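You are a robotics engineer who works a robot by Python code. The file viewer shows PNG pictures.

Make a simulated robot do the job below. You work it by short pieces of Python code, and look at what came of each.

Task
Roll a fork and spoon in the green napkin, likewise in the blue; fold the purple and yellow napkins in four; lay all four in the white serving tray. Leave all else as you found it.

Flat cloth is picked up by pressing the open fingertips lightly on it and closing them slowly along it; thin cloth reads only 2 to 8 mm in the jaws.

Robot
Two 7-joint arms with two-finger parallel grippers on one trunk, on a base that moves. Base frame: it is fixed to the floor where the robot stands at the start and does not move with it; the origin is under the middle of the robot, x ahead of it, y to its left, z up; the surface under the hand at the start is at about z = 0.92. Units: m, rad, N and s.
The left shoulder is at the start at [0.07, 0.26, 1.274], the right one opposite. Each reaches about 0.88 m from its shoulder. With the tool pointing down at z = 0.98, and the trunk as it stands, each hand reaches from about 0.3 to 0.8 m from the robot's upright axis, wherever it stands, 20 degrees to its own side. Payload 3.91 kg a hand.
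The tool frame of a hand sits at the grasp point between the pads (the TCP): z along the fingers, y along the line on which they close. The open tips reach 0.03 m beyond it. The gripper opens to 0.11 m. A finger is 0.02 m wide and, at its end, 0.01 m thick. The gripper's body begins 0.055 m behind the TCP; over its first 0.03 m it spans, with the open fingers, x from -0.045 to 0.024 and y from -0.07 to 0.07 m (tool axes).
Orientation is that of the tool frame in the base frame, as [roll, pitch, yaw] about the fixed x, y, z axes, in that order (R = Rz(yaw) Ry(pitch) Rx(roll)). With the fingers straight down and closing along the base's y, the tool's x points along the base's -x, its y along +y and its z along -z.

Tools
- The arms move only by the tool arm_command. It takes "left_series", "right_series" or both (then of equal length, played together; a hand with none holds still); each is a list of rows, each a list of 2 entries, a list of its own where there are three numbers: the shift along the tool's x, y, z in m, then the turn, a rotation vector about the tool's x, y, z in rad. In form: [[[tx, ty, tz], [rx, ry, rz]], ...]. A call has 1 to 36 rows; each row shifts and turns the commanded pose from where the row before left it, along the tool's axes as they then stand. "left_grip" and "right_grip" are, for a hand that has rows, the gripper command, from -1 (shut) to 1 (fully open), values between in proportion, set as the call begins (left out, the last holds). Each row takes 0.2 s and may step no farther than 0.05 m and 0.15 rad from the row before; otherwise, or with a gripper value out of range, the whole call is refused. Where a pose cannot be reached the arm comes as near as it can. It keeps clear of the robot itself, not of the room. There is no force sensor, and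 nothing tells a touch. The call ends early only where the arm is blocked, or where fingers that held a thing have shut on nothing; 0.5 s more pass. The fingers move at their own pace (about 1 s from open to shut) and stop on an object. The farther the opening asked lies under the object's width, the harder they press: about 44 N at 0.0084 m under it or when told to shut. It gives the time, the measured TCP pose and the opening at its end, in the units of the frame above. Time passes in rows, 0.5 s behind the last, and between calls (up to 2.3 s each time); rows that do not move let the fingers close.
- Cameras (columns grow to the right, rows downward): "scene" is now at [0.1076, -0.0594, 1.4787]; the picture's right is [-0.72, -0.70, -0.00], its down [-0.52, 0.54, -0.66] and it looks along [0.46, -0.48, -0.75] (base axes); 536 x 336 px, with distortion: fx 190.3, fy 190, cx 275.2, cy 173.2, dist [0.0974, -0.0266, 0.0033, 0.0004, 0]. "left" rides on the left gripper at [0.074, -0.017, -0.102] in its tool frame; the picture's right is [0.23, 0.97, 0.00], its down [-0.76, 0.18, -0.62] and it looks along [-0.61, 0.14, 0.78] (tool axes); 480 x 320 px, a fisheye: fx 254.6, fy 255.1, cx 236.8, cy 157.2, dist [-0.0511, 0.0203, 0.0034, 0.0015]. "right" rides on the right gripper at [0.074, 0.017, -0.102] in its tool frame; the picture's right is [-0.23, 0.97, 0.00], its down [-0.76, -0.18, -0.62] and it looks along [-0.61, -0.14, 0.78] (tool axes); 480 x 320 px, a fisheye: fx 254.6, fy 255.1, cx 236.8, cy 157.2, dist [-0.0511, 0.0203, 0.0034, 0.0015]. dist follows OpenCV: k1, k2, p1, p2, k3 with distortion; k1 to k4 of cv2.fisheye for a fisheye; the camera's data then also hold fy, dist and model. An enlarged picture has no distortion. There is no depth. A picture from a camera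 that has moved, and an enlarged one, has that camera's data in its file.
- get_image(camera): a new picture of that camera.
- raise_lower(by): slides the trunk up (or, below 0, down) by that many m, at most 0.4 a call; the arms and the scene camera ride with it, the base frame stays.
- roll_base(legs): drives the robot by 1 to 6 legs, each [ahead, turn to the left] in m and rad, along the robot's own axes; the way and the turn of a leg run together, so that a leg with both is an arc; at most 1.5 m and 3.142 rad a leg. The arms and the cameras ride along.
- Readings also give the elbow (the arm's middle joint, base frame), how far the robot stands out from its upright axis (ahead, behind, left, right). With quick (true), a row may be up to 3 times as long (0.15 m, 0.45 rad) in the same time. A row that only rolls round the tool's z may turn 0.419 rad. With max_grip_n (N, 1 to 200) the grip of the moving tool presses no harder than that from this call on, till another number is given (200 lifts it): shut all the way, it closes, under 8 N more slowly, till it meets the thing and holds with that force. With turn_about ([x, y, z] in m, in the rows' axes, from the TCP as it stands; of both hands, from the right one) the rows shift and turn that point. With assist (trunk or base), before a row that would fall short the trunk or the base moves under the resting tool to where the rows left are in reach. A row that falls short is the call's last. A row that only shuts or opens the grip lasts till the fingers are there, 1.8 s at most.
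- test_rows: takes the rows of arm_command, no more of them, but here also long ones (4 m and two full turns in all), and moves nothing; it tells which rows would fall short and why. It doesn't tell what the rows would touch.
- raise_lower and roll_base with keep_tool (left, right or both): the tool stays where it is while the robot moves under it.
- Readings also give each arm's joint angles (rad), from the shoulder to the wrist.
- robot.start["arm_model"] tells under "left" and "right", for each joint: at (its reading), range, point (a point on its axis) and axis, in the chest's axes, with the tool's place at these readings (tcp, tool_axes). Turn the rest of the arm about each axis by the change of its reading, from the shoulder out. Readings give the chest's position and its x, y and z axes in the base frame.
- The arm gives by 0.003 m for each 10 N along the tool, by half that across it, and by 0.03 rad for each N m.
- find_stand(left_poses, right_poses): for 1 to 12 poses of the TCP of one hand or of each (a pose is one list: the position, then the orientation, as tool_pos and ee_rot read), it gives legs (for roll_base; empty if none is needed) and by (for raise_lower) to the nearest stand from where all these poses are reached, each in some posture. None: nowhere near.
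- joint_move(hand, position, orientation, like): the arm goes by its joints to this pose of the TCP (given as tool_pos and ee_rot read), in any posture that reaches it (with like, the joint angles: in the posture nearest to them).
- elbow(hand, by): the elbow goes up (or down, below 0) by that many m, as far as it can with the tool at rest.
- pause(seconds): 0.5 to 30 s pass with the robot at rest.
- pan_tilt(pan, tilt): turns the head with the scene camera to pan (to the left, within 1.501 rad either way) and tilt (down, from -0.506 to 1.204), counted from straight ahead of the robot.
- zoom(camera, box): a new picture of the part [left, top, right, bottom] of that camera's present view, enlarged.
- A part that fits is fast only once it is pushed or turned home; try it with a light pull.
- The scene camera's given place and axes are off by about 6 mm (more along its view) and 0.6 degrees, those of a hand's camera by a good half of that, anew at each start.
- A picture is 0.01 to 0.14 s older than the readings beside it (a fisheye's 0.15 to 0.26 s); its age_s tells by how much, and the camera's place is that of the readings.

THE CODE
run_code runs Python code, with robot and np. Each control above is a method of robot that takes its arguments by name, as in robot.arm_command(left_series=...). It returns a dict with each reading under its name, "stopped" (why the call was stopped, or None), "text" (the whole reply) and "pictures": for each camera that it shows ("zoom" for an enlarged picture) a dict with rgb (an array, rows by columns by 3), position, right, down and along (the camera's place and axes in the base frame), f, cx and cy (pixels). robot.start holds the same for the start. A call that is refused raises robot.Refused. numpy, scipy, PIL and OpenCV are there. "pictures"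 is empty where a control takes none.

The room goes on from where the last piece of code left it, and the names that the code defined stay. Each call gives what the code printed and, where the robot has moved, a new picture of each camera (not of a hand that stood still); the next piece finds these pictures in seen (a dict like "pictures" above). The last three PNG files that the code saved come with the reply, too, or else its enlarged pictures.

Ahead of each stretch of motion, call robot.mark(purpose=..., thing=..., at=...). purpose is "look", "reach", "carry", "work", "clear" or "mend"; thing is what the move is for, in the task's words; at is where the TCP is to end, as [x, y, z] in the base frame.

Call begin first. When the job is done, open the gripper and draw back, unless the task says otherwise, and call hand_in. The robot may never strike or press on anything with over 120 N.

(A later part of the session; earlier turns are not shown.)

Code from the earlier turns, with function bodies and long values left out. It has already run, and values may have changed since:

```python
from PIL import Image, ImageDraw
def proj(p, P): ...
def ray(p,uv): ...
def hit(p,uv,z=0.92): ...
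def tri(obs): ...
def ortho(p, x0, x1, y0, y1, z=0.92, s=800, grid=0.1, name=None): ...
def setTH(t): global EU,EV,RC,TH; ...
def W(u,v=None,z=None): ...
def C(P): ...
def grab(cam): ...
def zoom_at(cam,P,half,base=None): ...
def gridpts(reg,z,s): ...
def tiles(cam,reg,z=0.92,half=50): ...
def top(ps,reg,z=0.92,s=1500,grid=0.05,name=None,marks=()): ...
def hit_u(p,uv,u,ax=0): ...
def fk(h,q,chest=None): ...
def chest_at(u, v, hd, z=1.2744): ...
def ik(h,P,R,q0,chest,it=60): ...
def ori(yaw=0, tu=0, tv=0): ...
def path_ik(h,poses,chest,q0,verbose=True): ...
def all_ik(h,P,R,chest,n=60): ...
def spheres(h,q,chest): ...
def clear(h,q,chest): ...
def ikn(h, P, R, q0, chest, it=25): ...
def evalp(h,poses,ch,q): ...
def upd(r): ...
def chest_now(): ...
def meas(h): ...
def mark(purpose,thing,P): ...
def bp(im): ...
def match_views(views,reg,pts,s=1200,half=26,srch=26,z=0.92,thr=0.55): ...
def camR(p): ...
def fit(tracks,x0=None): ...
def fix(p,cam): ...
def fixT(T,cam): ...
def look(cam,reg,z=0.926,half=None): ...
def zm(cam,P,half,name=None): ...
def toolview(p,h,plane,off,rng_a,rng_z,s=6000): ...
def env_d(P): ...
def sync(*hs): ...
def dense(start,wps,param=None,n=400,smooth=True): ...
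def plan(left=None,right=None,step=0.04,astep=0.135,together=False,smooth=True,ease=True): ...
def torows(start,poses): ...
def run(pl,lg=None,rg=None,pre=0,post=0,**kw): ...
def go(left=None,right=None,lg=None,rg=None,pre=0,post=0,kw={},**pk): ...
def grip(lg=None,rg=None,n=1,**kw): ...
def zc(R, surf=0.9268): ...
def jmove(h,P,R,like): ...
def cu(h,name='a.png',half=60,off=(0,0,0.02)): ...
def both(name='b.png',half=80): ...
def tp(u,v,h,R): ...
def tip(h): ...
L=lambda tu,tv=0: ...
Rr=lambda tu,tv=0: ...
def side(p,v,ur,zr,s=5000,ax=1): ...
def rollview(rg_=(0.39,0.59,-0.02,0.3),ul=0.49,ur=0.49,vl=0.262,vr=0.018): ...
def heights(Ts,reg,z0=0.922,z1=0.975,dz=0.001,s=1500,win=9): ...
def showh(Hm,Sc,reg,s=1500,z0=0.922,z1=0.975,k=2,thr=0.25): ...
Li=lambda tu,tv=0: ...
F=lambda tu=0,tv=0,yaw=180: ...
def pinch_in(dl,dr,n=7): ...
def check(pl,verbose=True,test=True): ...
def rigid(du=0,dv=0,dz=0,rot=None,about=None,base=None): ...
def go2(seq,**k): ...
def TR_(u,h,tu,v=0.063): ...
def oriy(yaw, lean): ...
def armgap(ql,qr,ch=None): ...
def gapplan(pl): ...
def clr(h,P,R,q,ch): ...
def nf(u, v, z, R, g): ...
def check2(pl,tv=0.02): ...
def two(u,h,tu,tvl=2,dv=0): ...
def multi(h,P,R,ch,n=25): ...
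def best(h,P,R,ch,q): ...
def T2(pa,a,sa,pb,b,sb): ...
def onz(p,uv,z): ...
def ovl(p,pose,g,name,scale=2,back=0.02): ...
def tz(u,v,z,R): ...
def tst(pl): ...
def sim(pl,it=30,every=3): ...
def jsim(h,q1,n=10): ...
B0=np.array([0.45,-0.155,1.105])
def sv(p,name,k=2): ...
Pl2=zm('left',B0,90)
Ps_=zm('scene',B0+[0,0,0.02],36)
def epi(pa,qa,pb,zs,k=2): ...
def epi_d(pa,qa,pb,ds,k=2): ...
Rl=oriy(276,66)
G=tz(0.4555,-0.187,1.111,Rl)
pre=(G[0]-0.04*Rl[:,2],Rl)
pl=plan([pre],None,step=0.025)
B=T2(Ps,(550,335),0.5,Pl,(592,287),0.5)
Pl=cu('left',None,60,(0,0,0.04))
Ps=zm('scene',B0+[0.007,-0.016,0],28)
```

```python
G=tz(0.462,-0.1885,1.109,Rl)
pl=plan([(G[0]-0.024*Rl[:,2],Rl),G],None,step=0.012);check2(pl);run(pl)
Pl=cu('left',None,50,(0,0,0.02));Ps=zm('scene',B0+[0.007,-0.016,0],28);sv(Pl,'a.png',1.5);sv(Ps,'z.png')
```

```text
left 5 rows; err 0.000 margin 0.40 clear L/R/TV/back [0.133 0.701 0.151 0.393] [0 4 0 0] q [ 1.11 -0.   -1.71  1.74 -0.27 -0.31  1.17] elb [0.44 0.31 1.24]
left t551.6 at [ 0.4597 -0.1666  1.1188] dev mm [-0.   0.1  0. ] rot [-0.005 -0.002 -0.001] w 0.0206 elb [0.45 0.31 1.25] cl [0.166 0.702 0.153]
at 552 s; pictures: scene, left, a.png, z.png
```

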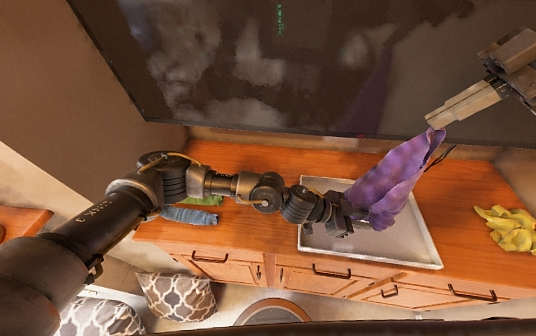

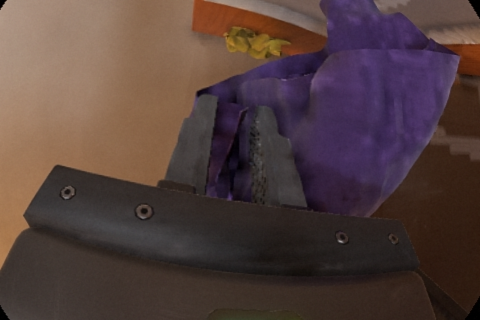

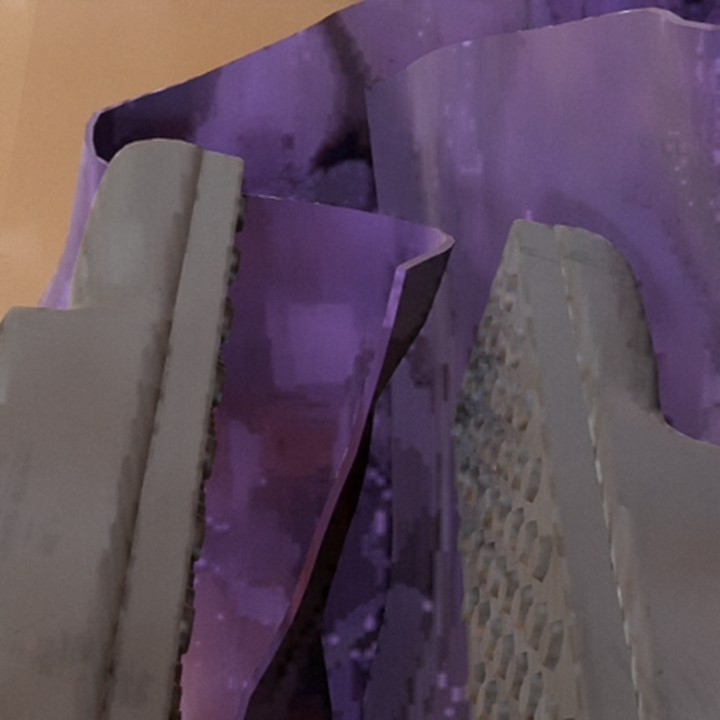

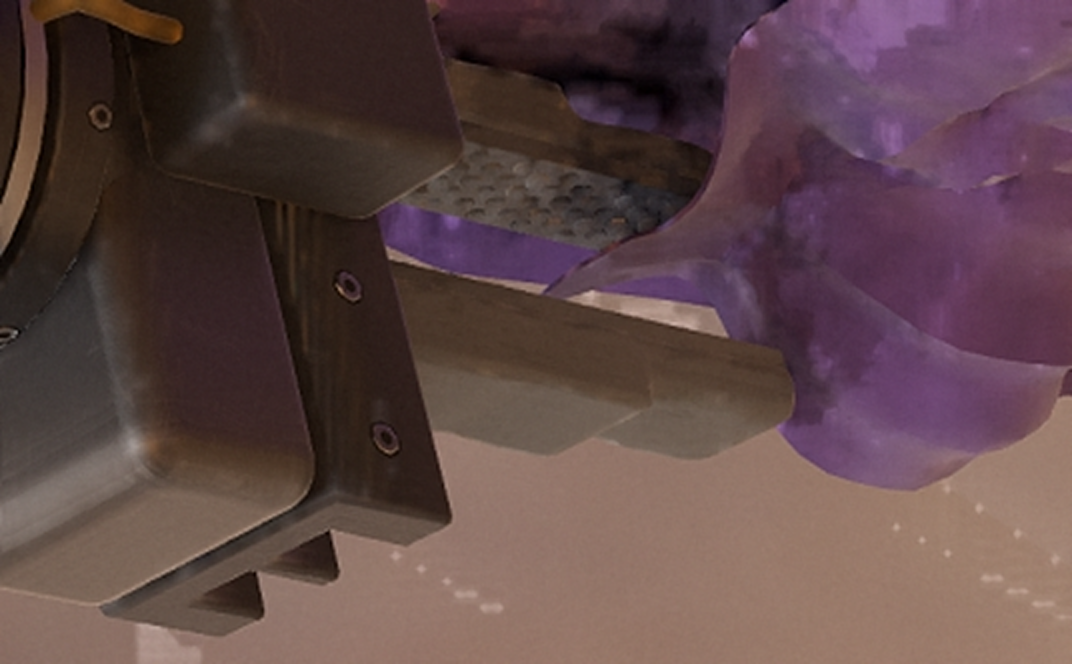

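```python
grip(lg=0,n=1,max_grip_n=20)
Pl=cu('left',None,50,(0,0,0.02));sv(Pl,'a.png',1.2)
def scan(h,T,ch,yaw,q,tus=(-15,0,15,30),tvs=(-30,-15,0,15,30,45)):
    res=[]
    for tu in tus:
        for tv in tvs:
            R=ori(yaw,tu,tv);P=np.array(T)-0.024*R[:,2]
            qq,e,m,pts=ikn(h,P,R,q,ch,it=40);c=clear(h,qq,ch)[:3].min()
            if e<0.002 and c>0.015: res.append((round(float(m),2),tu,tv,round(float(c),2)))
    res.sort(key=lambda x:-x[0]);print(h[0],T,res[:6])
for ub in (0.077,0.0):
    ch=chest_at(ub,0.023-(0.077-ub)*0.158,9,1.415);print(ub)
    for T in [(0.47,0.26,1.29),(0.38,0.26,1.17),(0.50,0.26,1.17),(0.60,0.26,1.08),(0.42,0.26,0.94)]:
        scan('left',T,ch,270,np.array([2.0,0.3,-2.2,2.1,-1.1,0,1.6]))
        scan('right',(T[0],-0.025,T[2]),ch,90,np.array([2.0,0.3,-2.0,2.0,-1.1,0,1.9]))
```

```text
left t553.3 at [ 0.4598 -0.1657  1.1189] dev mm [0.1 1.  0.1] rot [-0.003 -0.001 -0.   ] w 0.0018 elb [0.45 0.31 1.25] cl [0.165 0.703 0.153]
0.077
l (0.47, 0.26, 1.29) [(0.38, -15, 0, 0.06), (0.35, 0, 0, 0.04), (0.35, 0, 15, 0.11), (0.34, 0, -30, 0.03), (0.33, 0, -15, 0.02), (0.31, -15, 15, 0.1)]
r (0.47, -0.025, 1.29) [(0.44, -15, 0, 0.1), (0.41, -15, -15, 0.1), (0.39, 0, -15, 0.13), (0.33, -15, 15, 0.1), (0.27, 0, 0, 0.13), (0.25, -15, 30, 0.1)]
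l (0.38, 0.26, 1.17) [(0.29, -15, 30, 0.16), (0.22, -15, 15, 0.1), (0.21, -15, -30, 0.02), (0.1, -15, 45, 0.15), (0.1, 0, 30, 0.17), (0.05, 0, 45, 0.16)]
r (0.38, -0.025, 1.17) [(0.27, -15, -15, 0.08), (0.22, -15, -30, 0.1), (0.13, -15, 0, 0.06), (0.13, 0, -15, 0.11), (0.11, 0, -30, 0.13), (0.02, -15, 15, 0.06)]
l (0.5, 0.26, 1.17) [(0.41, 0, 0, 0.02), (0.38, -15, 0, 0.05), (0.34, 0, 15, 0.1), (0.3, -15, 15, 0.07), (0.26, 15, 15, 0.12), (0.24, 0, 30, 0.1)]
r (0.5, -0.025, 1.17) [(0.46, -15, 0, 0.06), (0.42, -15, 15, 0.06), (0.38, -15, -15, 0.07), (0.37, 0, -15, 0.09), (0.36, -15, 30, 0.07), (0.35, -15, 45, 0.07)]
l (0.6, 0.26, 1.08) [(0.43, 15, 0, 0.02), (0.4, 0, 0, 0.02), (0.3, 15, 15, 0.04), (0.28, 0, 15, 0.02), (0.26, 30, 15, 0.06), (0.17, 15, 30, 0.05)]
r (0.6, -0.025, 1.08) [(0.63, 0, 45, 0.02), (0.62, 0, 30, 0.02), (0.53, 0, 15, 0.02), (0.47, 15, 15, 0.04), (0.46, 15, 45, 0.05), (0.44, 15, 30, 0.04)]
l (0.42, 0.26, 0.94) [(0.56, 0, -30, 0.02), (0.43, 15, -30, 0.06), (0.39, -15, 0, 0.03), (0.37, 30, -30, 0.11), (0.28, -15, 15, 0.11), (0.28, 30, -15, 0.09)]
r (0.42, -0.025, 0.94) [(0.56, -15, 45, 0.14), (0.52, -15, 15, 0.06), (0.51, -15, 30, 0.1), (0.43, -15, 0, 0.04), (0.42, 0, 45, 0.17), (0.37, 0, 15, 0.06)]
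0.0
l (0.47, 0.26, 1.29) [(0.54, 0, -30, 0.06), (0.48, -15, -30, 0.06), (0.44, 0, -15, 0.08), (0.44, 15, -30, 0.08), (0.42, 15, -15, 0.09), (0.4, 15, 0, 0.1)]
r (0.47, -0.025, 1.29) [(0.55, -15, 30, 0.1), (0.51, -15, 15, 0.1), (0.48, -15, 45, 0.1), (0.44, 0, 15, 0.13), (0.43, -15, 0, 0.1), (0.43, 0, 0, 0.13)]
l (0.38, 0.26, 1.17) [(0.51, -15, -30, 0.06), (0.45, -15, -15, 0.04), (0.39, -15, 0, 0.06), (0.32, -15, 15, 0.12), (0.3, 0, -30, 0.08), (0.29, 0, 15, 0.12)]
r (0.38, -0.025, 1.17) [(0.42, -15, -15, 0.15), (0.39, -15, 0, 0.14), (0.35, 0, -15, 0.17), (0.29, -15, 15, 0.14), (0.22, -15, 30, 0.15), (0.22, 0, 0, 0.15)]
l (0.5, 0.26, 1.17) [(0.59, 0, -30, 0.04), (0.56, 15, -30, 0.05), (0.52, 15, -15, 0.04), (0.49, -15, -30, 0.03), (0.48, 0, -15, 0.03), (0.41, 15, 0, 0.05)]
r (0.5, -0.025, 1.17) [(0.64, -15, 45, 0.07), (0.63, -15, 30, 0.07), (0.51, -15, 15, 0.07), (0.51, 0, 15, 0.1), (0.46, 0, 30, 0.1), (0.44, 0, 45, 0.1)]
l (0.6, 0.26, 1.08) [(0.74, 30, -30, 0.04), (0.7, 30, -15, 0.02), (0.69, 15, -30, 0.02), (0.6, 15, -15, 0.03), (0.56, 0, -30, 0.02), (0.51, 30, 0, 0.03)]
r (0.6, -0.025, 1.08) [(0.76, 0, 45, 0.02), (0.74, 15, 45, 0.05), (0.73, 15, 30, 0.04), (0.69, 0, 30, 0.02), (0.6, 30, 45, 0.07), (0.57, 30, 30, 0.07)]
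l (0.42, 0.26, 0.94) [(0.67, 0, -30, 0.06), (0.64, 15, -30, 0.08), (0.59, -15, -30, 0.03), (0.59, 0, -15, 0.03), (0.57, 15, -15, 0.06), (0.55, 30, -30, 0.12)]
r (0.42, -0.025, 0.94) [(0.74, -15, 45, 0.16), (0.69, -15, 30, 0.14), (0.61, 0, 45, 0.21), (0.57, -15, 15, 0.13), (0.57, 0, 15, 0.13), (0.56, 0, 30, 0.17)]
at 553 s; pictures: scene, left, a.png
```

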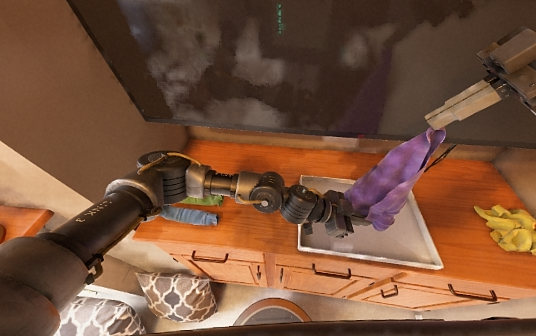

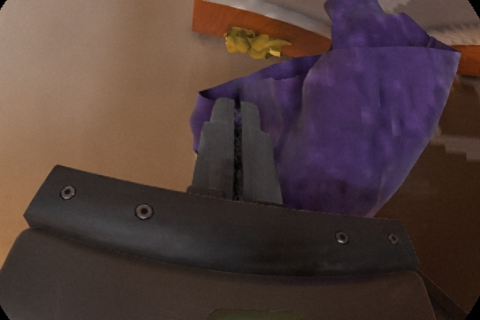

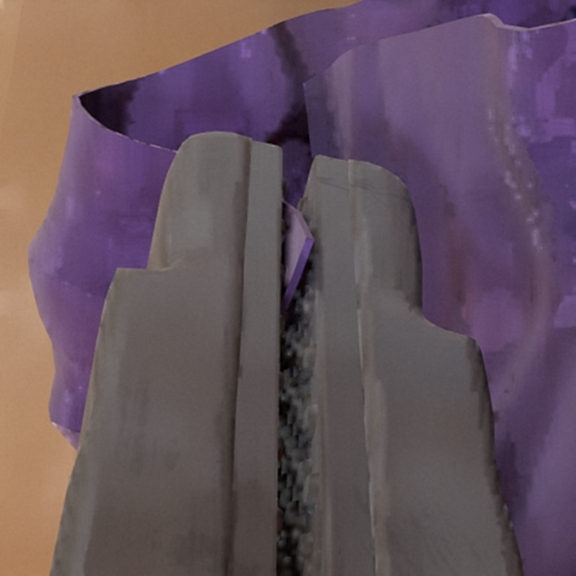

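```python
wl=[tz(0.47,-0.04,1.185,L(3,-36)),tz(0.475,0.125,1.27,L(0,-6)),tz(0.47,0.255,1.30,L(0,14))]
wr=[tz(0.50,-0.155,1.41,Rr(-3,30)),tz(0.49,-0.10,1.375,Rr(-6,20)),tz(0.47,-0.025,1.30,Rr(-10,10))]
pl=plan(wl,wr,step=0.028,together=True);check2(pl);gapplan(pl)
def dists(pl): print(np.round([np.linalg.norm((a[0]+0.024*a[1][:,2])-(b[0]+0.024*b[1][:,2])) for a,b in zip(pl['left'],pl['right'])],3))
dists(pl)
```

```text
left 18 rows; err 0.000 margin 0.32 clear L/R/TV/back [0.094 0.713 0.121 0.363] [12  0  4  4] q [ 2.41  0.2  -2.1   2.13 -1.14  0.56  1.6 ] elb [0.36 0.38 1.69]
right 18 rows; err 0.000 margin 0.27 clear L/R/TV/back [0.552 0.259 0.098 0.34 ] [17  0  1  1] q [ 2.24  0.46 -1.87  2.2  -0.96  0.59  2.02] elb [ 0.49 -0.32  1.63]
arm gap min 0.152 at row 17, end 0.152
[0.294 0.285 0.276 0.268 0.261 0.256 0.252 0.248 0.244 0.241 0.241 0.243
 0.249 0.256 0.261 0.268 0.276 0.28 ]
at 554 s; pictures: scene
```

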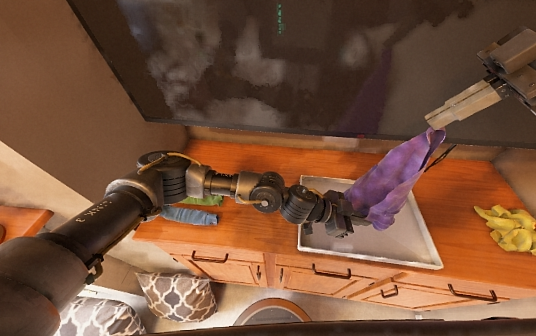

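```python
mark('work','purple napkin',wl[-1][0]);run(pl)
Ps=zm('scene',(0.47,0.115,1.13),115);sv(Ps,'z.png');both()
```

```text
left t557.8 at [0.4691 0.2505 1.323 ] dev mm [-0.9  1.3 -0.3] rot [-0.     0.002  0.   ] w 0.0018 elb [0.36 0.39 1.68] cl [0.097 1.004 0.135]
right t557.8 at [ 0.474  -0.0284  1.3234] dev mm [-0.1  0.7  0.1] rot [ 0.002 -0.002 -0.002] w 0.0015 elb [ 0.5  -0.32  1.6 ] cl [0.551 0.468 0.099]
at 558 s; pictures: scene, right, left, z.png, b.png
```

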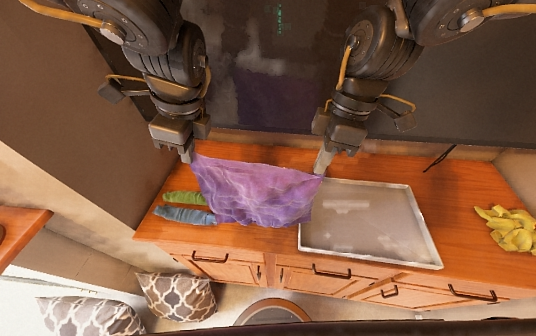

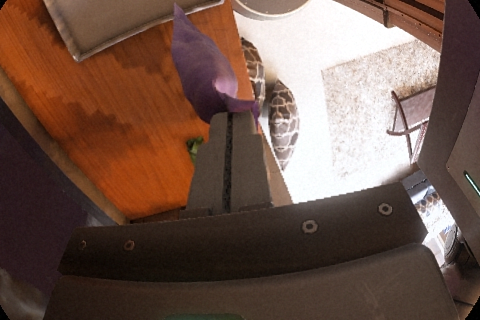

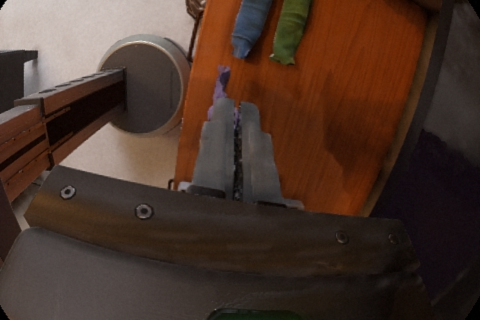

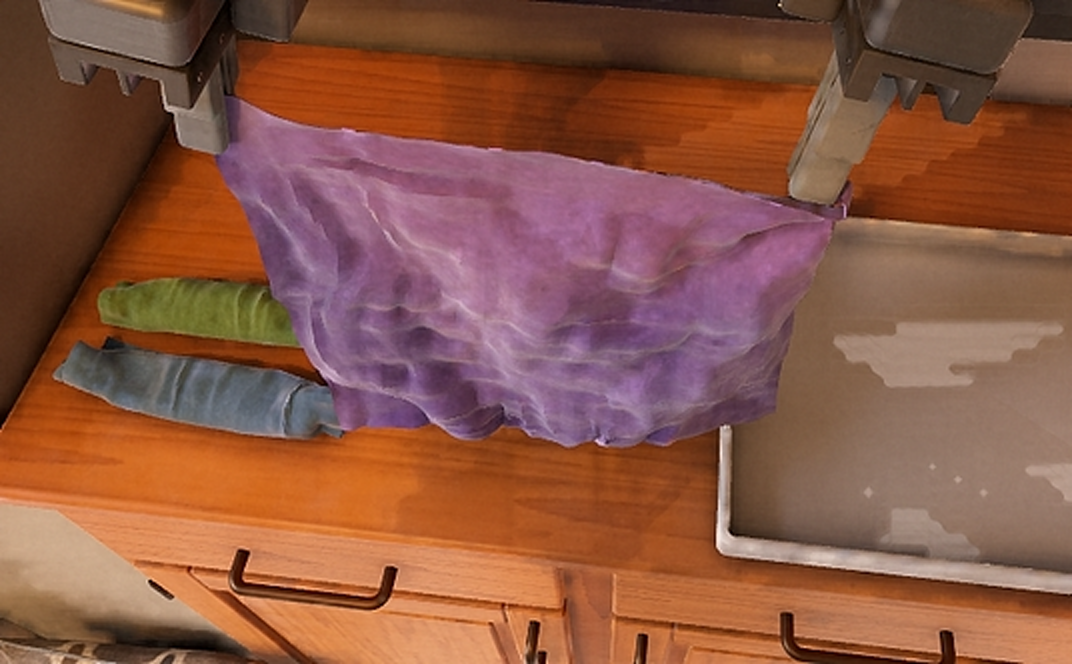

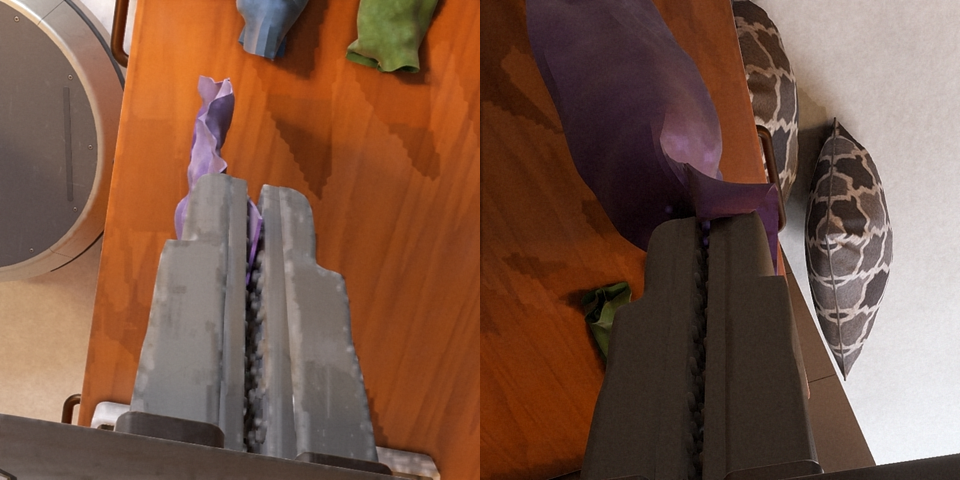

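```python
Sa=zm('scene',(0.465,0.26,0.99),24);Sb=zm('scene',(0.47,-0.05,0.98),24)
La=zm('left',(0.465,0.26,0.99),30);Rb=zm('right',(0.47,-0.05,0.98),30)
Image.fromarray(np.hstack([Sa['rgb'],Sb['rgb']])).save('z.png');Image.fromarray(np.hstack([La['rgb'],Rb['rgb']])).save('a.png')
Sc=zm('scene',tip('right'),24);Sd=zm('scene',tip('left'),24);Image.fromarray(np.hstack([Sd['rgb'],Sc['rgb']])).save('b.png')
```

```text
at 559 s; pictures: z.png, a.png, b.png
```

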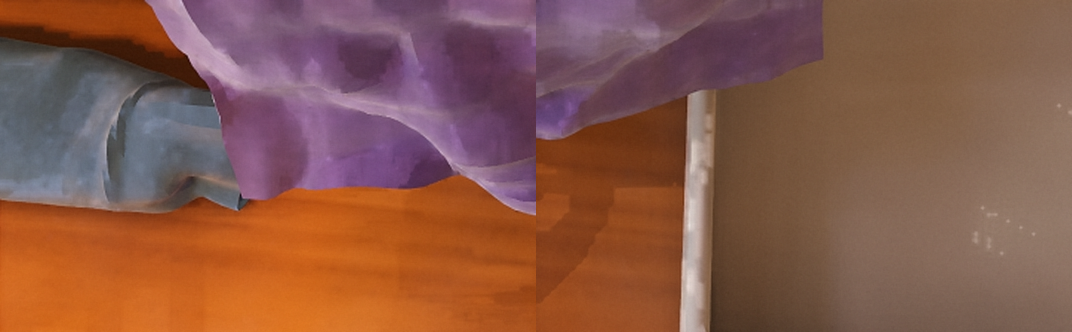

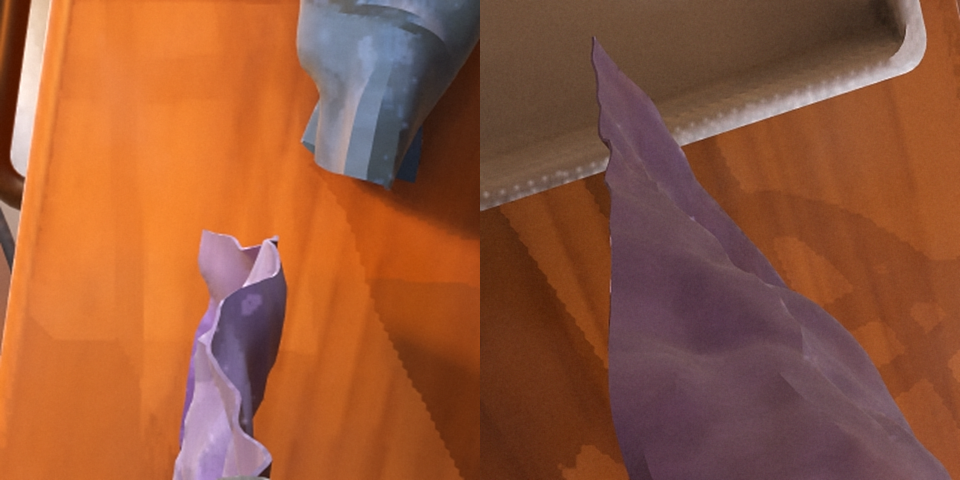

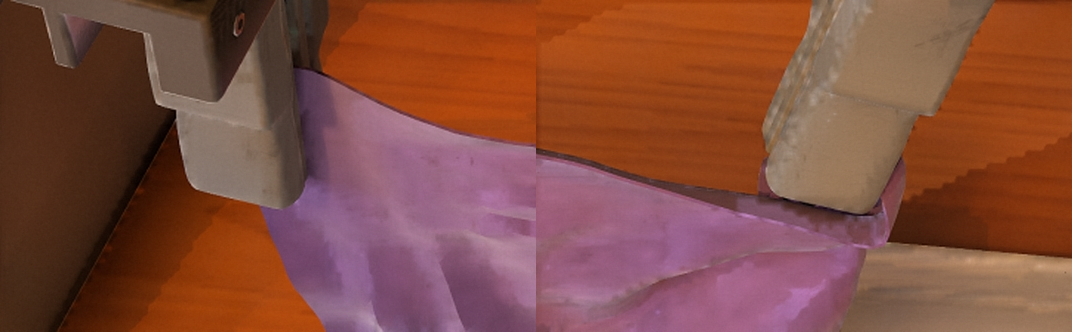

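```python
Cc=T2(Sa,(243,197),1,La,(203,231),1);Dd=T2(Sb,(822-536,58),1,Rb,(594-480,37),1)
print(np.linalg.norm(Cc-Dd),tip('left'),tip('right'),np.linalg.norm(Cc-tip('left')),np.linalg.norm(Dd-tip('right')))
```

```text
[0.4552 0.2623 0.9867] [array([ 0.2, -0.2]), array([-0.2, -0.3])]
[ 0.5035 -0.0544  0.9901] [array([-0.8, -0.7]), array([ 0.3, -1.5])]
0.3204167843157326 [0.46907224 0.25628352 1.29971092] [ 0.46992743 -0.02420816  1.30012998] 0.31341315797619573 0.31333597721100204
at 559 s; pictures: none, as the robot has not moved
```

```python
VL,VR=0.263,-0.024
def pair(u,z,tu,tvl=15,tvr=0,dr=0.0,dzr=0.0,dv=0): return tz(u,VL+dv,z,L(tu,tvl)),tz(u+dr,VR+dv,z+dzr,Rr(tu,tvr))
seq=[pair(0.385,1.285,-12,18,-2,-0.012),pair(0.365,1.21,-15,20,-8,-0.012),pair(0.44,1.195,-8,16,-5,-0.005),pair(0.52,1.175,5,14,0)]
pl=plan([s[0] for s in seq],[s[1] for s in seq],step=0.02,together=True);check2(pl);gapplan(pl);dists(pl)
```

```text
left 19 rows; err 0.000 margin 0.16 clear L/R/TV/back [0.102 0.994 0.092 0.334] [18  9 18 18] q [ 2.11  0.15 -2.21  2.05 -1.12  0.17  1.6 ] elb [0.43 0.37 1.59]
right 19 rows; err 0.000 margin 0.11 clear L/R/TV/back [0.495 0.471 0.075 0.317] [ 9  0 18 18] q [ 2.08  0.21 -2.08  2.18 -1.02  0.12  2.04] elb [ 0.53 -0.22  1.59]
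arm gap min 0.072 at row 9, end 0.112
[0.281 0.282 0.283 0.285 0.286 0.287 0.287 0.287 0.287 0.287 0.287 0.287
 0.287 0.287 0.287 0.287 0.287 0.287 0.287]
at 559 s; pictures: scene
```

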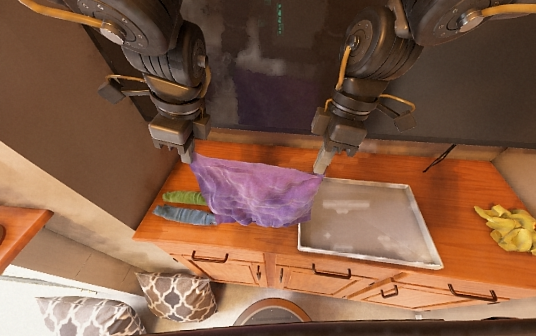

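```python
seq=seq[:3]
pl=plan([s[0] for s in seq],[s[1] for s in seq],step=0.02,together=True);check2(pl)
mark('work','purple napkin',seq[-1][0][0]);run(pl)
Ps=zm('scene',(0.43,0.115,1.0),95);sv(Ps,'z.png')
```

```text
left 14 rows; err 0.000 margin 0.16 clear L/R/TV/back [0.104 0.995 0.141 0.383] [0 8 0 0] q [ 2.17  0.14 -2.18  2.17 -1.1   0.42  1.69] elb [0.42 0.37 1.62]
right 14 rows; err 0.000 margin 0.11 clear L/R/TV/back [0.497 0.472 0.083 0.325] [ 9  0 13 13] q [ 2.11  0.17 -2.    2.26 -0.98  0.38  2.2 ] elb [ 0.52 -0.21  1.6 ]
left t562.3 at [0.4435 0.2565 1.2167] dev mm [ 0.2  0.1 -1.1] rot [-0.004 -0.002  0.002] w 0.0018 elb [0.42 0.38 1.6 ] cl [0.096 1.004 0.151]
right t562.3 at [ 0.4389 -0.0206  1.2192] dev mm [0.5 1.3 0.5] rot [ 0.005  0.002 -0.008] w 0.0016 elb [ 0.54 -0.22  1.56] cl [0.504 0.571 0.065]
at 562 s; pictures: scene, right, left, z.png
```

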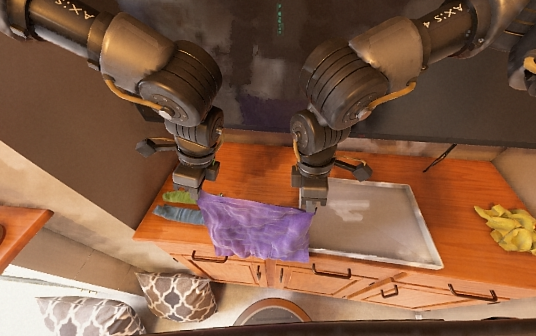

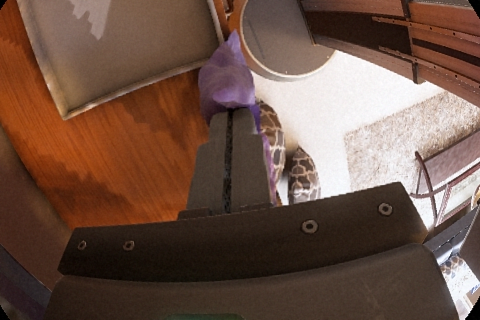

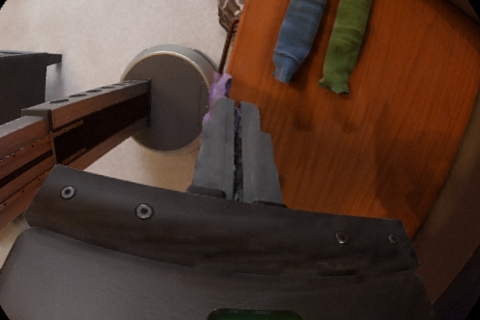

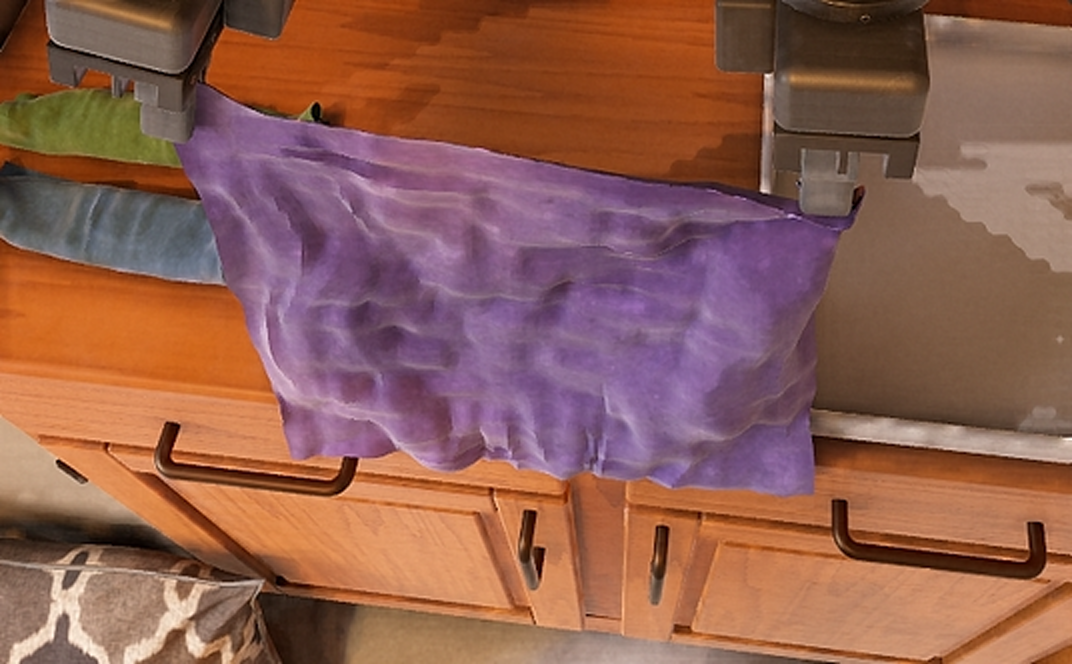

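```python
seq=[pair(0.51,1.185,4,14,-1),pair(0.565,1.16,14,13,4)]
pl=plan([s[0] for s in seq],[s[1] for s in seq],step=0.02,together=True);check2(pl)
run(pl)
Ps=zm('scene',(0.46,0.115,0.98),85);sv(Ps,'z.png');both(half=100)
```

```text
left 8 rows; err 0.000 margin 0.31 clear L/R/TV/back [0.098 1.003 0.063 0.305] [7 0 7 7] q [ 2.05  0.16 -2.21  1.99 -1.12 -0.02  1.58] elb [0.44 0.38 1.57]
right 8 rows; err 0.000 margin 0.26 clear L/R/TV/back [0.506 0.551 0.063 0.305] [0 7 7 7] q [ 2.02  0.26 -2.1   2.16 -1.03 -0.1   1.98] elb [ 0.54 -0.24  1.56]
left t564.9 at [0.5584 0.2582 1.1819] dev mm [-0.8  0.6 -0.8] rot [-0.005  0.006 -0.002] w 0.0018 elb [0.44 0.38 1.57] cl [0.094 1.015 0.063]
right t564.9 at [ 0.559  -0.0247  1.1837] dev mm [-0.2  1.   0.5] rot [ 0.009 -0.001 -0.003] w 0.0016 elb [ 0.55 -0.25  1.54] cl [0.538 0.537 0.055]
at 566 s; pictures: scene, right, left, z.png, b.png
```

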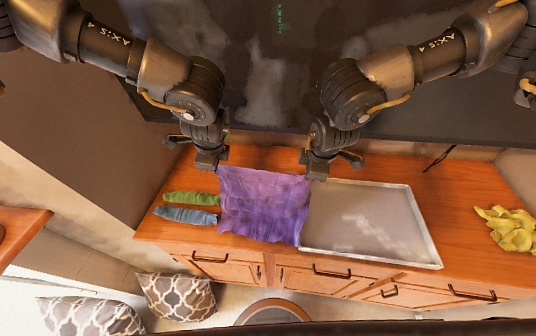

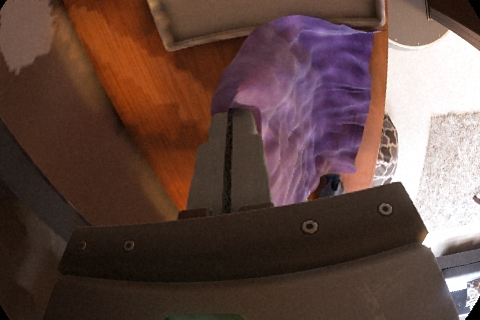

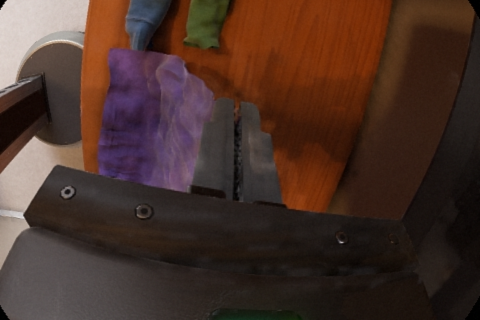

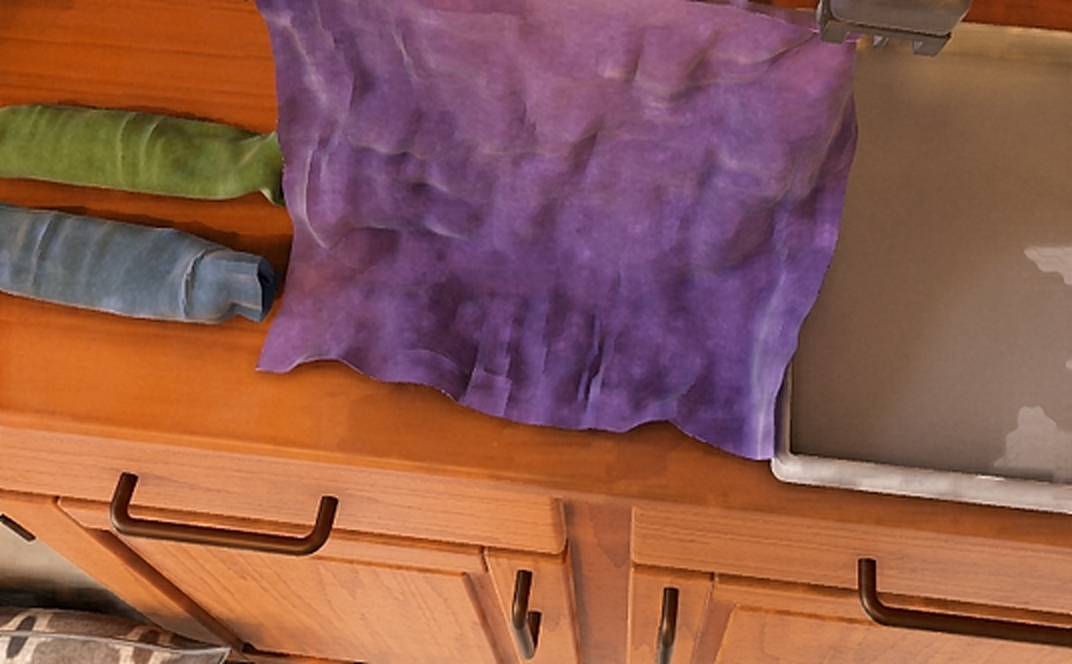

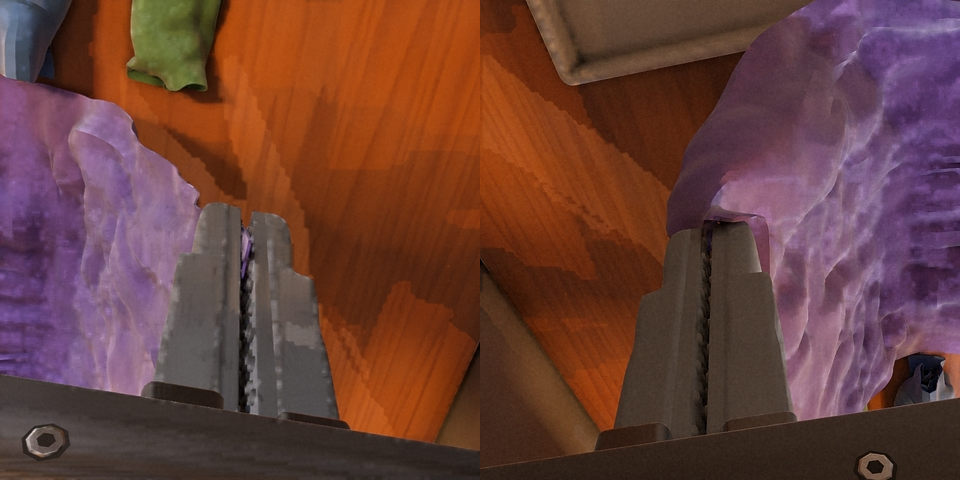

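```python
Sa=zm('scene',(0.44,0.27,0.93),24);Sb=zm('scene',(0.43,-0.01,0.95),24)
La=zm('left',(0.44,0.27,0.93),30);Rb=zm('right',(0.43,-0.01,0.95),30)
Image.fromarray(np.hstack([Sa['rgb'],Sb['rgb']])).save('z.png');Image.fromarray(np.hstack([La['rgb'],Rb['rgb']])).save('a.png')
top(look('scene',(0.38,0.62,-0.08,0.34)),(0.38,0.62,-0.08,0.34),z=0.927,s=2400,name='b.png');
```

```text
at 566 s; pictures: z.png, a.png, b.png
```

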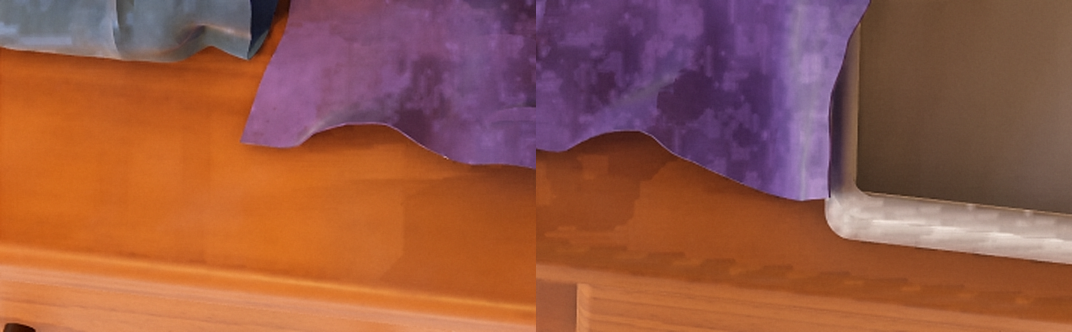

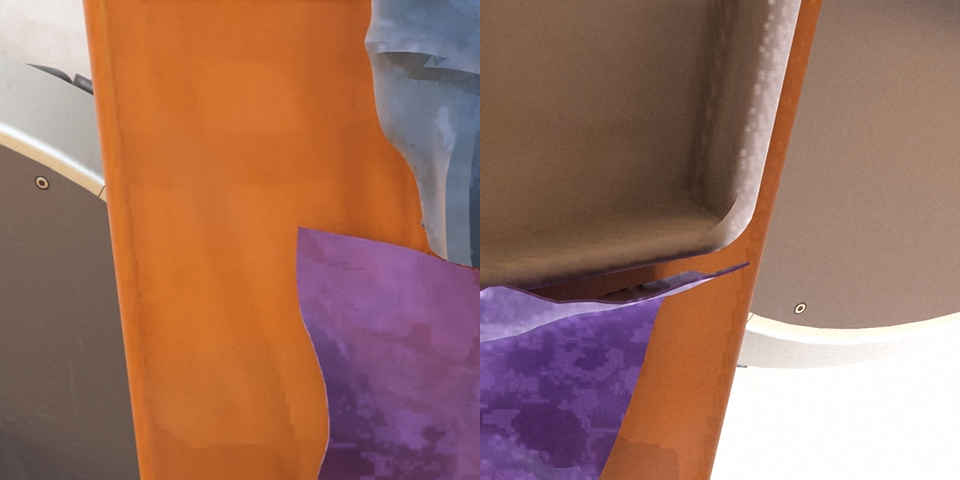

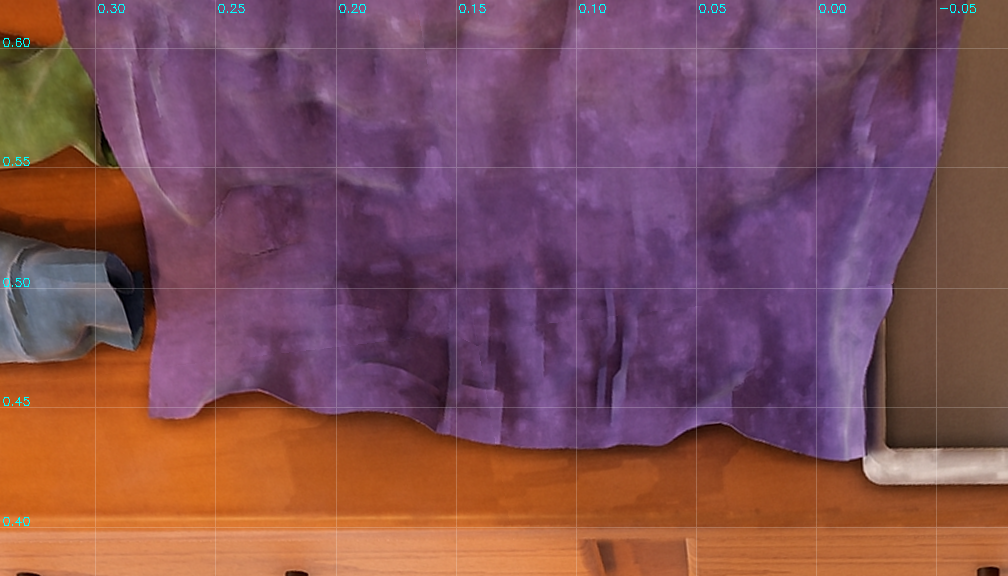

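```python
seq=[pair(0.60,1.115,22,13,6,dv=0.002),pair(0.632,1.055,30,13,8,dr=-0.012,dv=0.004)]
pl=plan([s[0] for s in seq],[s[1] for s in seq],step=0.02,together=True);check2(pl)
run(pl)
Ps=zm('scene',(0.52,0.115,0.96),75);sv(Ps,'z.png')
```

```text
left 8 rows; err 0.000 margin 0.34 clear L/R/TV/back [0.087 1.013 0.039 0.266] [7 0 4 7] q [ 1.7   0.17 -2.21  1.8  -1.11 -0.55  1.47] elb [0.47 0.39 1.45]
right 8 rows; err 0.000 margin 0.34 clear L/R/TV/back [0.539 0.542 0.036 0.278] [0 0 7 7] q [ 1.67  0.27 -2.14  2.03 -1.04 -0.68  1.85] elb [ 0.56 -0.24  1.44]
left t567.6 at [0.6196 0.2624 1.0743] dev mm [-0.5  0.5 -0.9] rot [-0.004  0.001  0.001] w 0.0018 elb [0.47 0.4  1.44] cl [0.08  1.026 0.053]
right t567.6 at [ 0.6083 -0.0216  1.0767] dev mm [0.3 1.6 1.1] rot [ 0.005 -0.002  0.002] w 0.0016 elb [ 0.56 -0.24  1.44] cl [0.541 0.55  0.035]
at 568 s; pictures: scene, right, left, z.png
```

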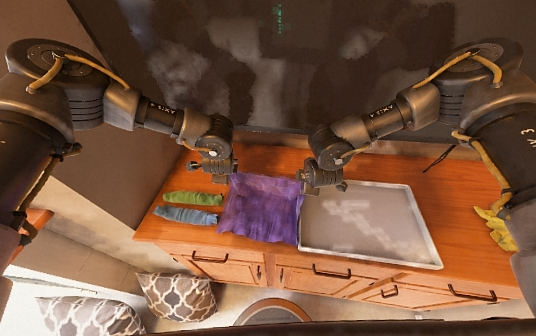

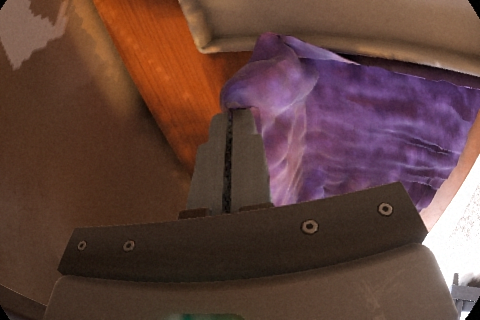

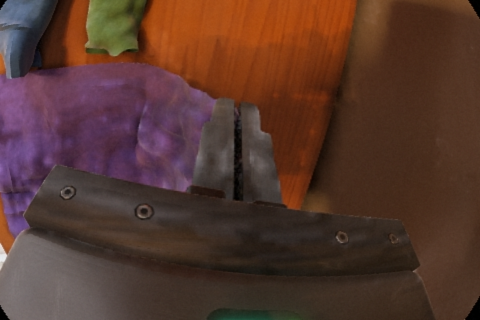

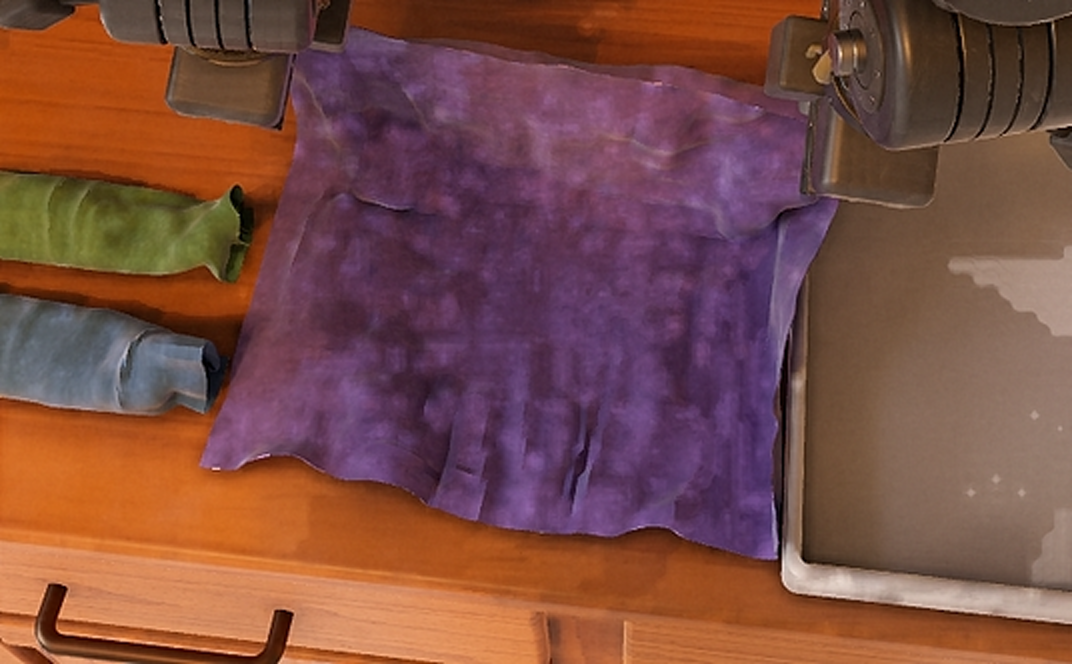

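```python
for tu in (15,22,30):
  for tvl in (0,8):
    wl=[tz(0.575,0.267,1.032,L(28,12)),tz(0.51,0.267,0.99,L((28+tu)/2,10)),tz(0.468,0.266,0.95,L(tu,tvl))]
    wr=[tz(0.56,-0.02,1.037,Rr(28,9)),tz(0.49,-0.019,1.003,Rr((28+tu)/2,12)),tz(0.446,-0.018,0.978,Rr(tu,15))]
    pl=plan(wl,wr,step=0.018,together=True);print(tu,tvl);check(pl,test=False)
dists(pl)
```

```text
15 0
left 12 rows; err 0.000 margin 0.27 clear L/R/TV/back [0.    1.022 0.06  0.274] [11  3  0  0] q [ 1.42  0.43 -2.15  2.06 -1.   -0.67  1.39] elb [0.43 0.48 1.35]
right 12 rows; err 0.000 margin 0.24 clear L/R/TV/back [0.538 0.551 0.034 0.276] [3 0 2 2] q [ 1.4   0.25 -2.16  2.28 -1.04 -0.88  2.04] elb [ 0.56 -0.23  1.34]
15 8
left 12 rows; err 0.000 margin 0.27 clear L/R/TV/back [0.059 1.022 0.06  0.274] [11  3  0  0] q [ 1.46  0.25 -2.23  2.04 -1.15 -0.65  1.63] elb [0.46 0.42 1.36]
right 12 rows; err 0.000 margin 0.24 clear L/R/TV/back [0.538 0.551 0.034 0.276] [3 0 2 2] q [ 1.4   0.25 -2.16  2.28 -1.04 -0.88  2.04] elb [ 0.56 -0.23  1.34]
22 0
left 12 rows; err 0.000 margin 0.26 clear L/R/TV/back [-0.002  1.022  0.06   0.274] [11  3  0  0] q [ 1.38  0.43 -2.16  2.12 -0.99 -0.87  1.41] elb [0.42 0.48 1.33]
right 12 rows; err 0.000 margin 0.21 clear L/R/TV/back [0.534 0.551 0.034 0.276] [7 0 2 2] q [ 1.43  0.07 -2.3   2.31 -1.19 -1.04  2.38] elb [ 0.55 -0.17  1.34]
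22 8
left 12 rows; err 0.000 margin 0.26 clear L/R/TV/back [0.07  1.022 0.06  0.274] [11  3  0  0] q [ 1.43  0.22 -2.27  2.09 -1.19 -0.83  1.76] elb [0.46 0.41 1.35]
right 12 rows; err 0.000 margin 0.21 clear L/R/TV/back [0.534 0.551 0.034 0.276] [7 0 2 2] q [ 1.43  0.07 -2.3   2.31 -1.19 -1.04  2.38] elb [ 0.55 -0.17  1.34]
30 0
left 13 rows; err 0.000 margin 0.22 clear L/R/TV/back [-0.006  1.019  0.059  0.274] [12  8  0  0] q [ 1.32  0.45 -2.18  2.16 -0.95 -1.09  1.39] elb [0.42 0.48 1.31]
right 13 rows; err 0.066 margin 0.01 clear L/R/TV/back [0.489 0.551 0.034 0.276] [12  0  3  3] q [ 1.45 -0.39 -2.56  2.32 -1.46 -1.13  2.99] elb [ 0.49 -0.01  1.35]
test: right hand would fall short: row 12, 13 (row 12: joint 3, 5, 7 at its end (1 is at the shoulder); short by 0.004 m and 0.0 rad; another posture of the arm reaches the last pose; with assist the robot looks for a place from which the rows are in reach)
30 8
left 13 rows; err 0.000 margin 0.17 clear L/R/TV/back [0.079 1.018 0.059 0.274] [ 2 10  0  0] q [ 1.41  0.14 -2.36  2.12 -1.3  -1.01  1.99] elb [0.47 0.38 1.33]
right 13 rows; err 0.066 margin 0.01 clear L/R/TV/back [0.489 0.551 0.034 0.276] [12  0  3  3] q [ 1.45 -0.39 -2.56  2.32 -1.46 -1.13  2.99] elb [ 0.49 -0.01  1.35]
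test: right hand would fall short: row 12, 13 (row 12: joint 3, 5, 7 at its end (1 is at the shoulder); short by 0.004 m and 0.0 rad; another posture of the arm reaches the last pose; with assist the robot looks for a place from which the rows are in reach)
[0.287 0.287 0.287 0.287 0.287 0.287 0.287 0.287 0.287 0.287 0.286 0.286
 0.286]
at 568 s; pictures: scene
```

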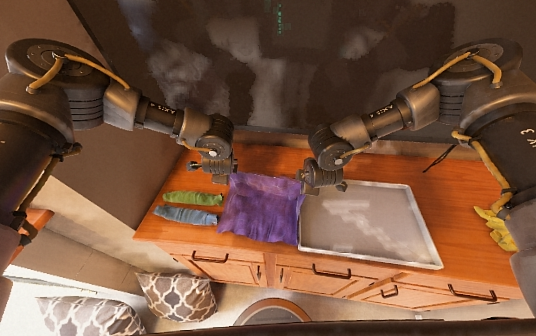

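```python
wl=[tz(0.575,0.267,1.032,L(28,12)),tz(0.51,0.267,0.99,L(25,10)),tz(0.468,0.266,0.952,L(22,9))]
wr=[tz(0.56,-0.02,1.037,Rr(26,9)),tz(0.49,-0.019,1.003,Rr(18,12)),tz(0.446,-0.017,0.98,Rr(12,15))]
pl=plan(wl,wr,step=0.017,together=True);check2(pl)
mark('work','purple napkin',wl[-1][0]);run(pl)
Ps=zm('scene',(0.52,0.115,0.94),75);sv(Ps,'z.png');both(half=70)
```

```text
left 13 rows; err 0.000 margin 0.25 clear L/R/TV/back [0.079 1.022 0.059 0.274] [2 4 0 0] q [ 1.45  0.19 -2.29  2.09 -1.22 -0.81  1.8 ] elb [0.46 0.4  1.35]
right 13 rows; err 0.000 margin 0.25 clear L/R/TV/back [0.542 0.541 0.034 0.276] [ 3 12  4  4] q [ 1.4   0.29 -2.12  2.26 -1.01 -0.8   1.96] elb [ 0.56 -0.25  1.34]
left t571.6 at [0.4595 0.2629 0.9733] dev mm [ 0.4  0.6 -0.7] rot [ 0.001 -0.003 -0.005] w 0.0018 elb [0.46 0.4  1.35] cl [0.08  1.027 0.136]
right t571.6 at [ 0.4421 -0.0223  1.0037] dev mm [1.  0.8 1. ] rot [ 0.    -0.004 -0.007] w 0.0016 elb [ 0.56 -0.24  1.35] cl [0.551 0.553 0.04 ]
at 572 s; pictures: scene, right, left, z.png, b.png
```

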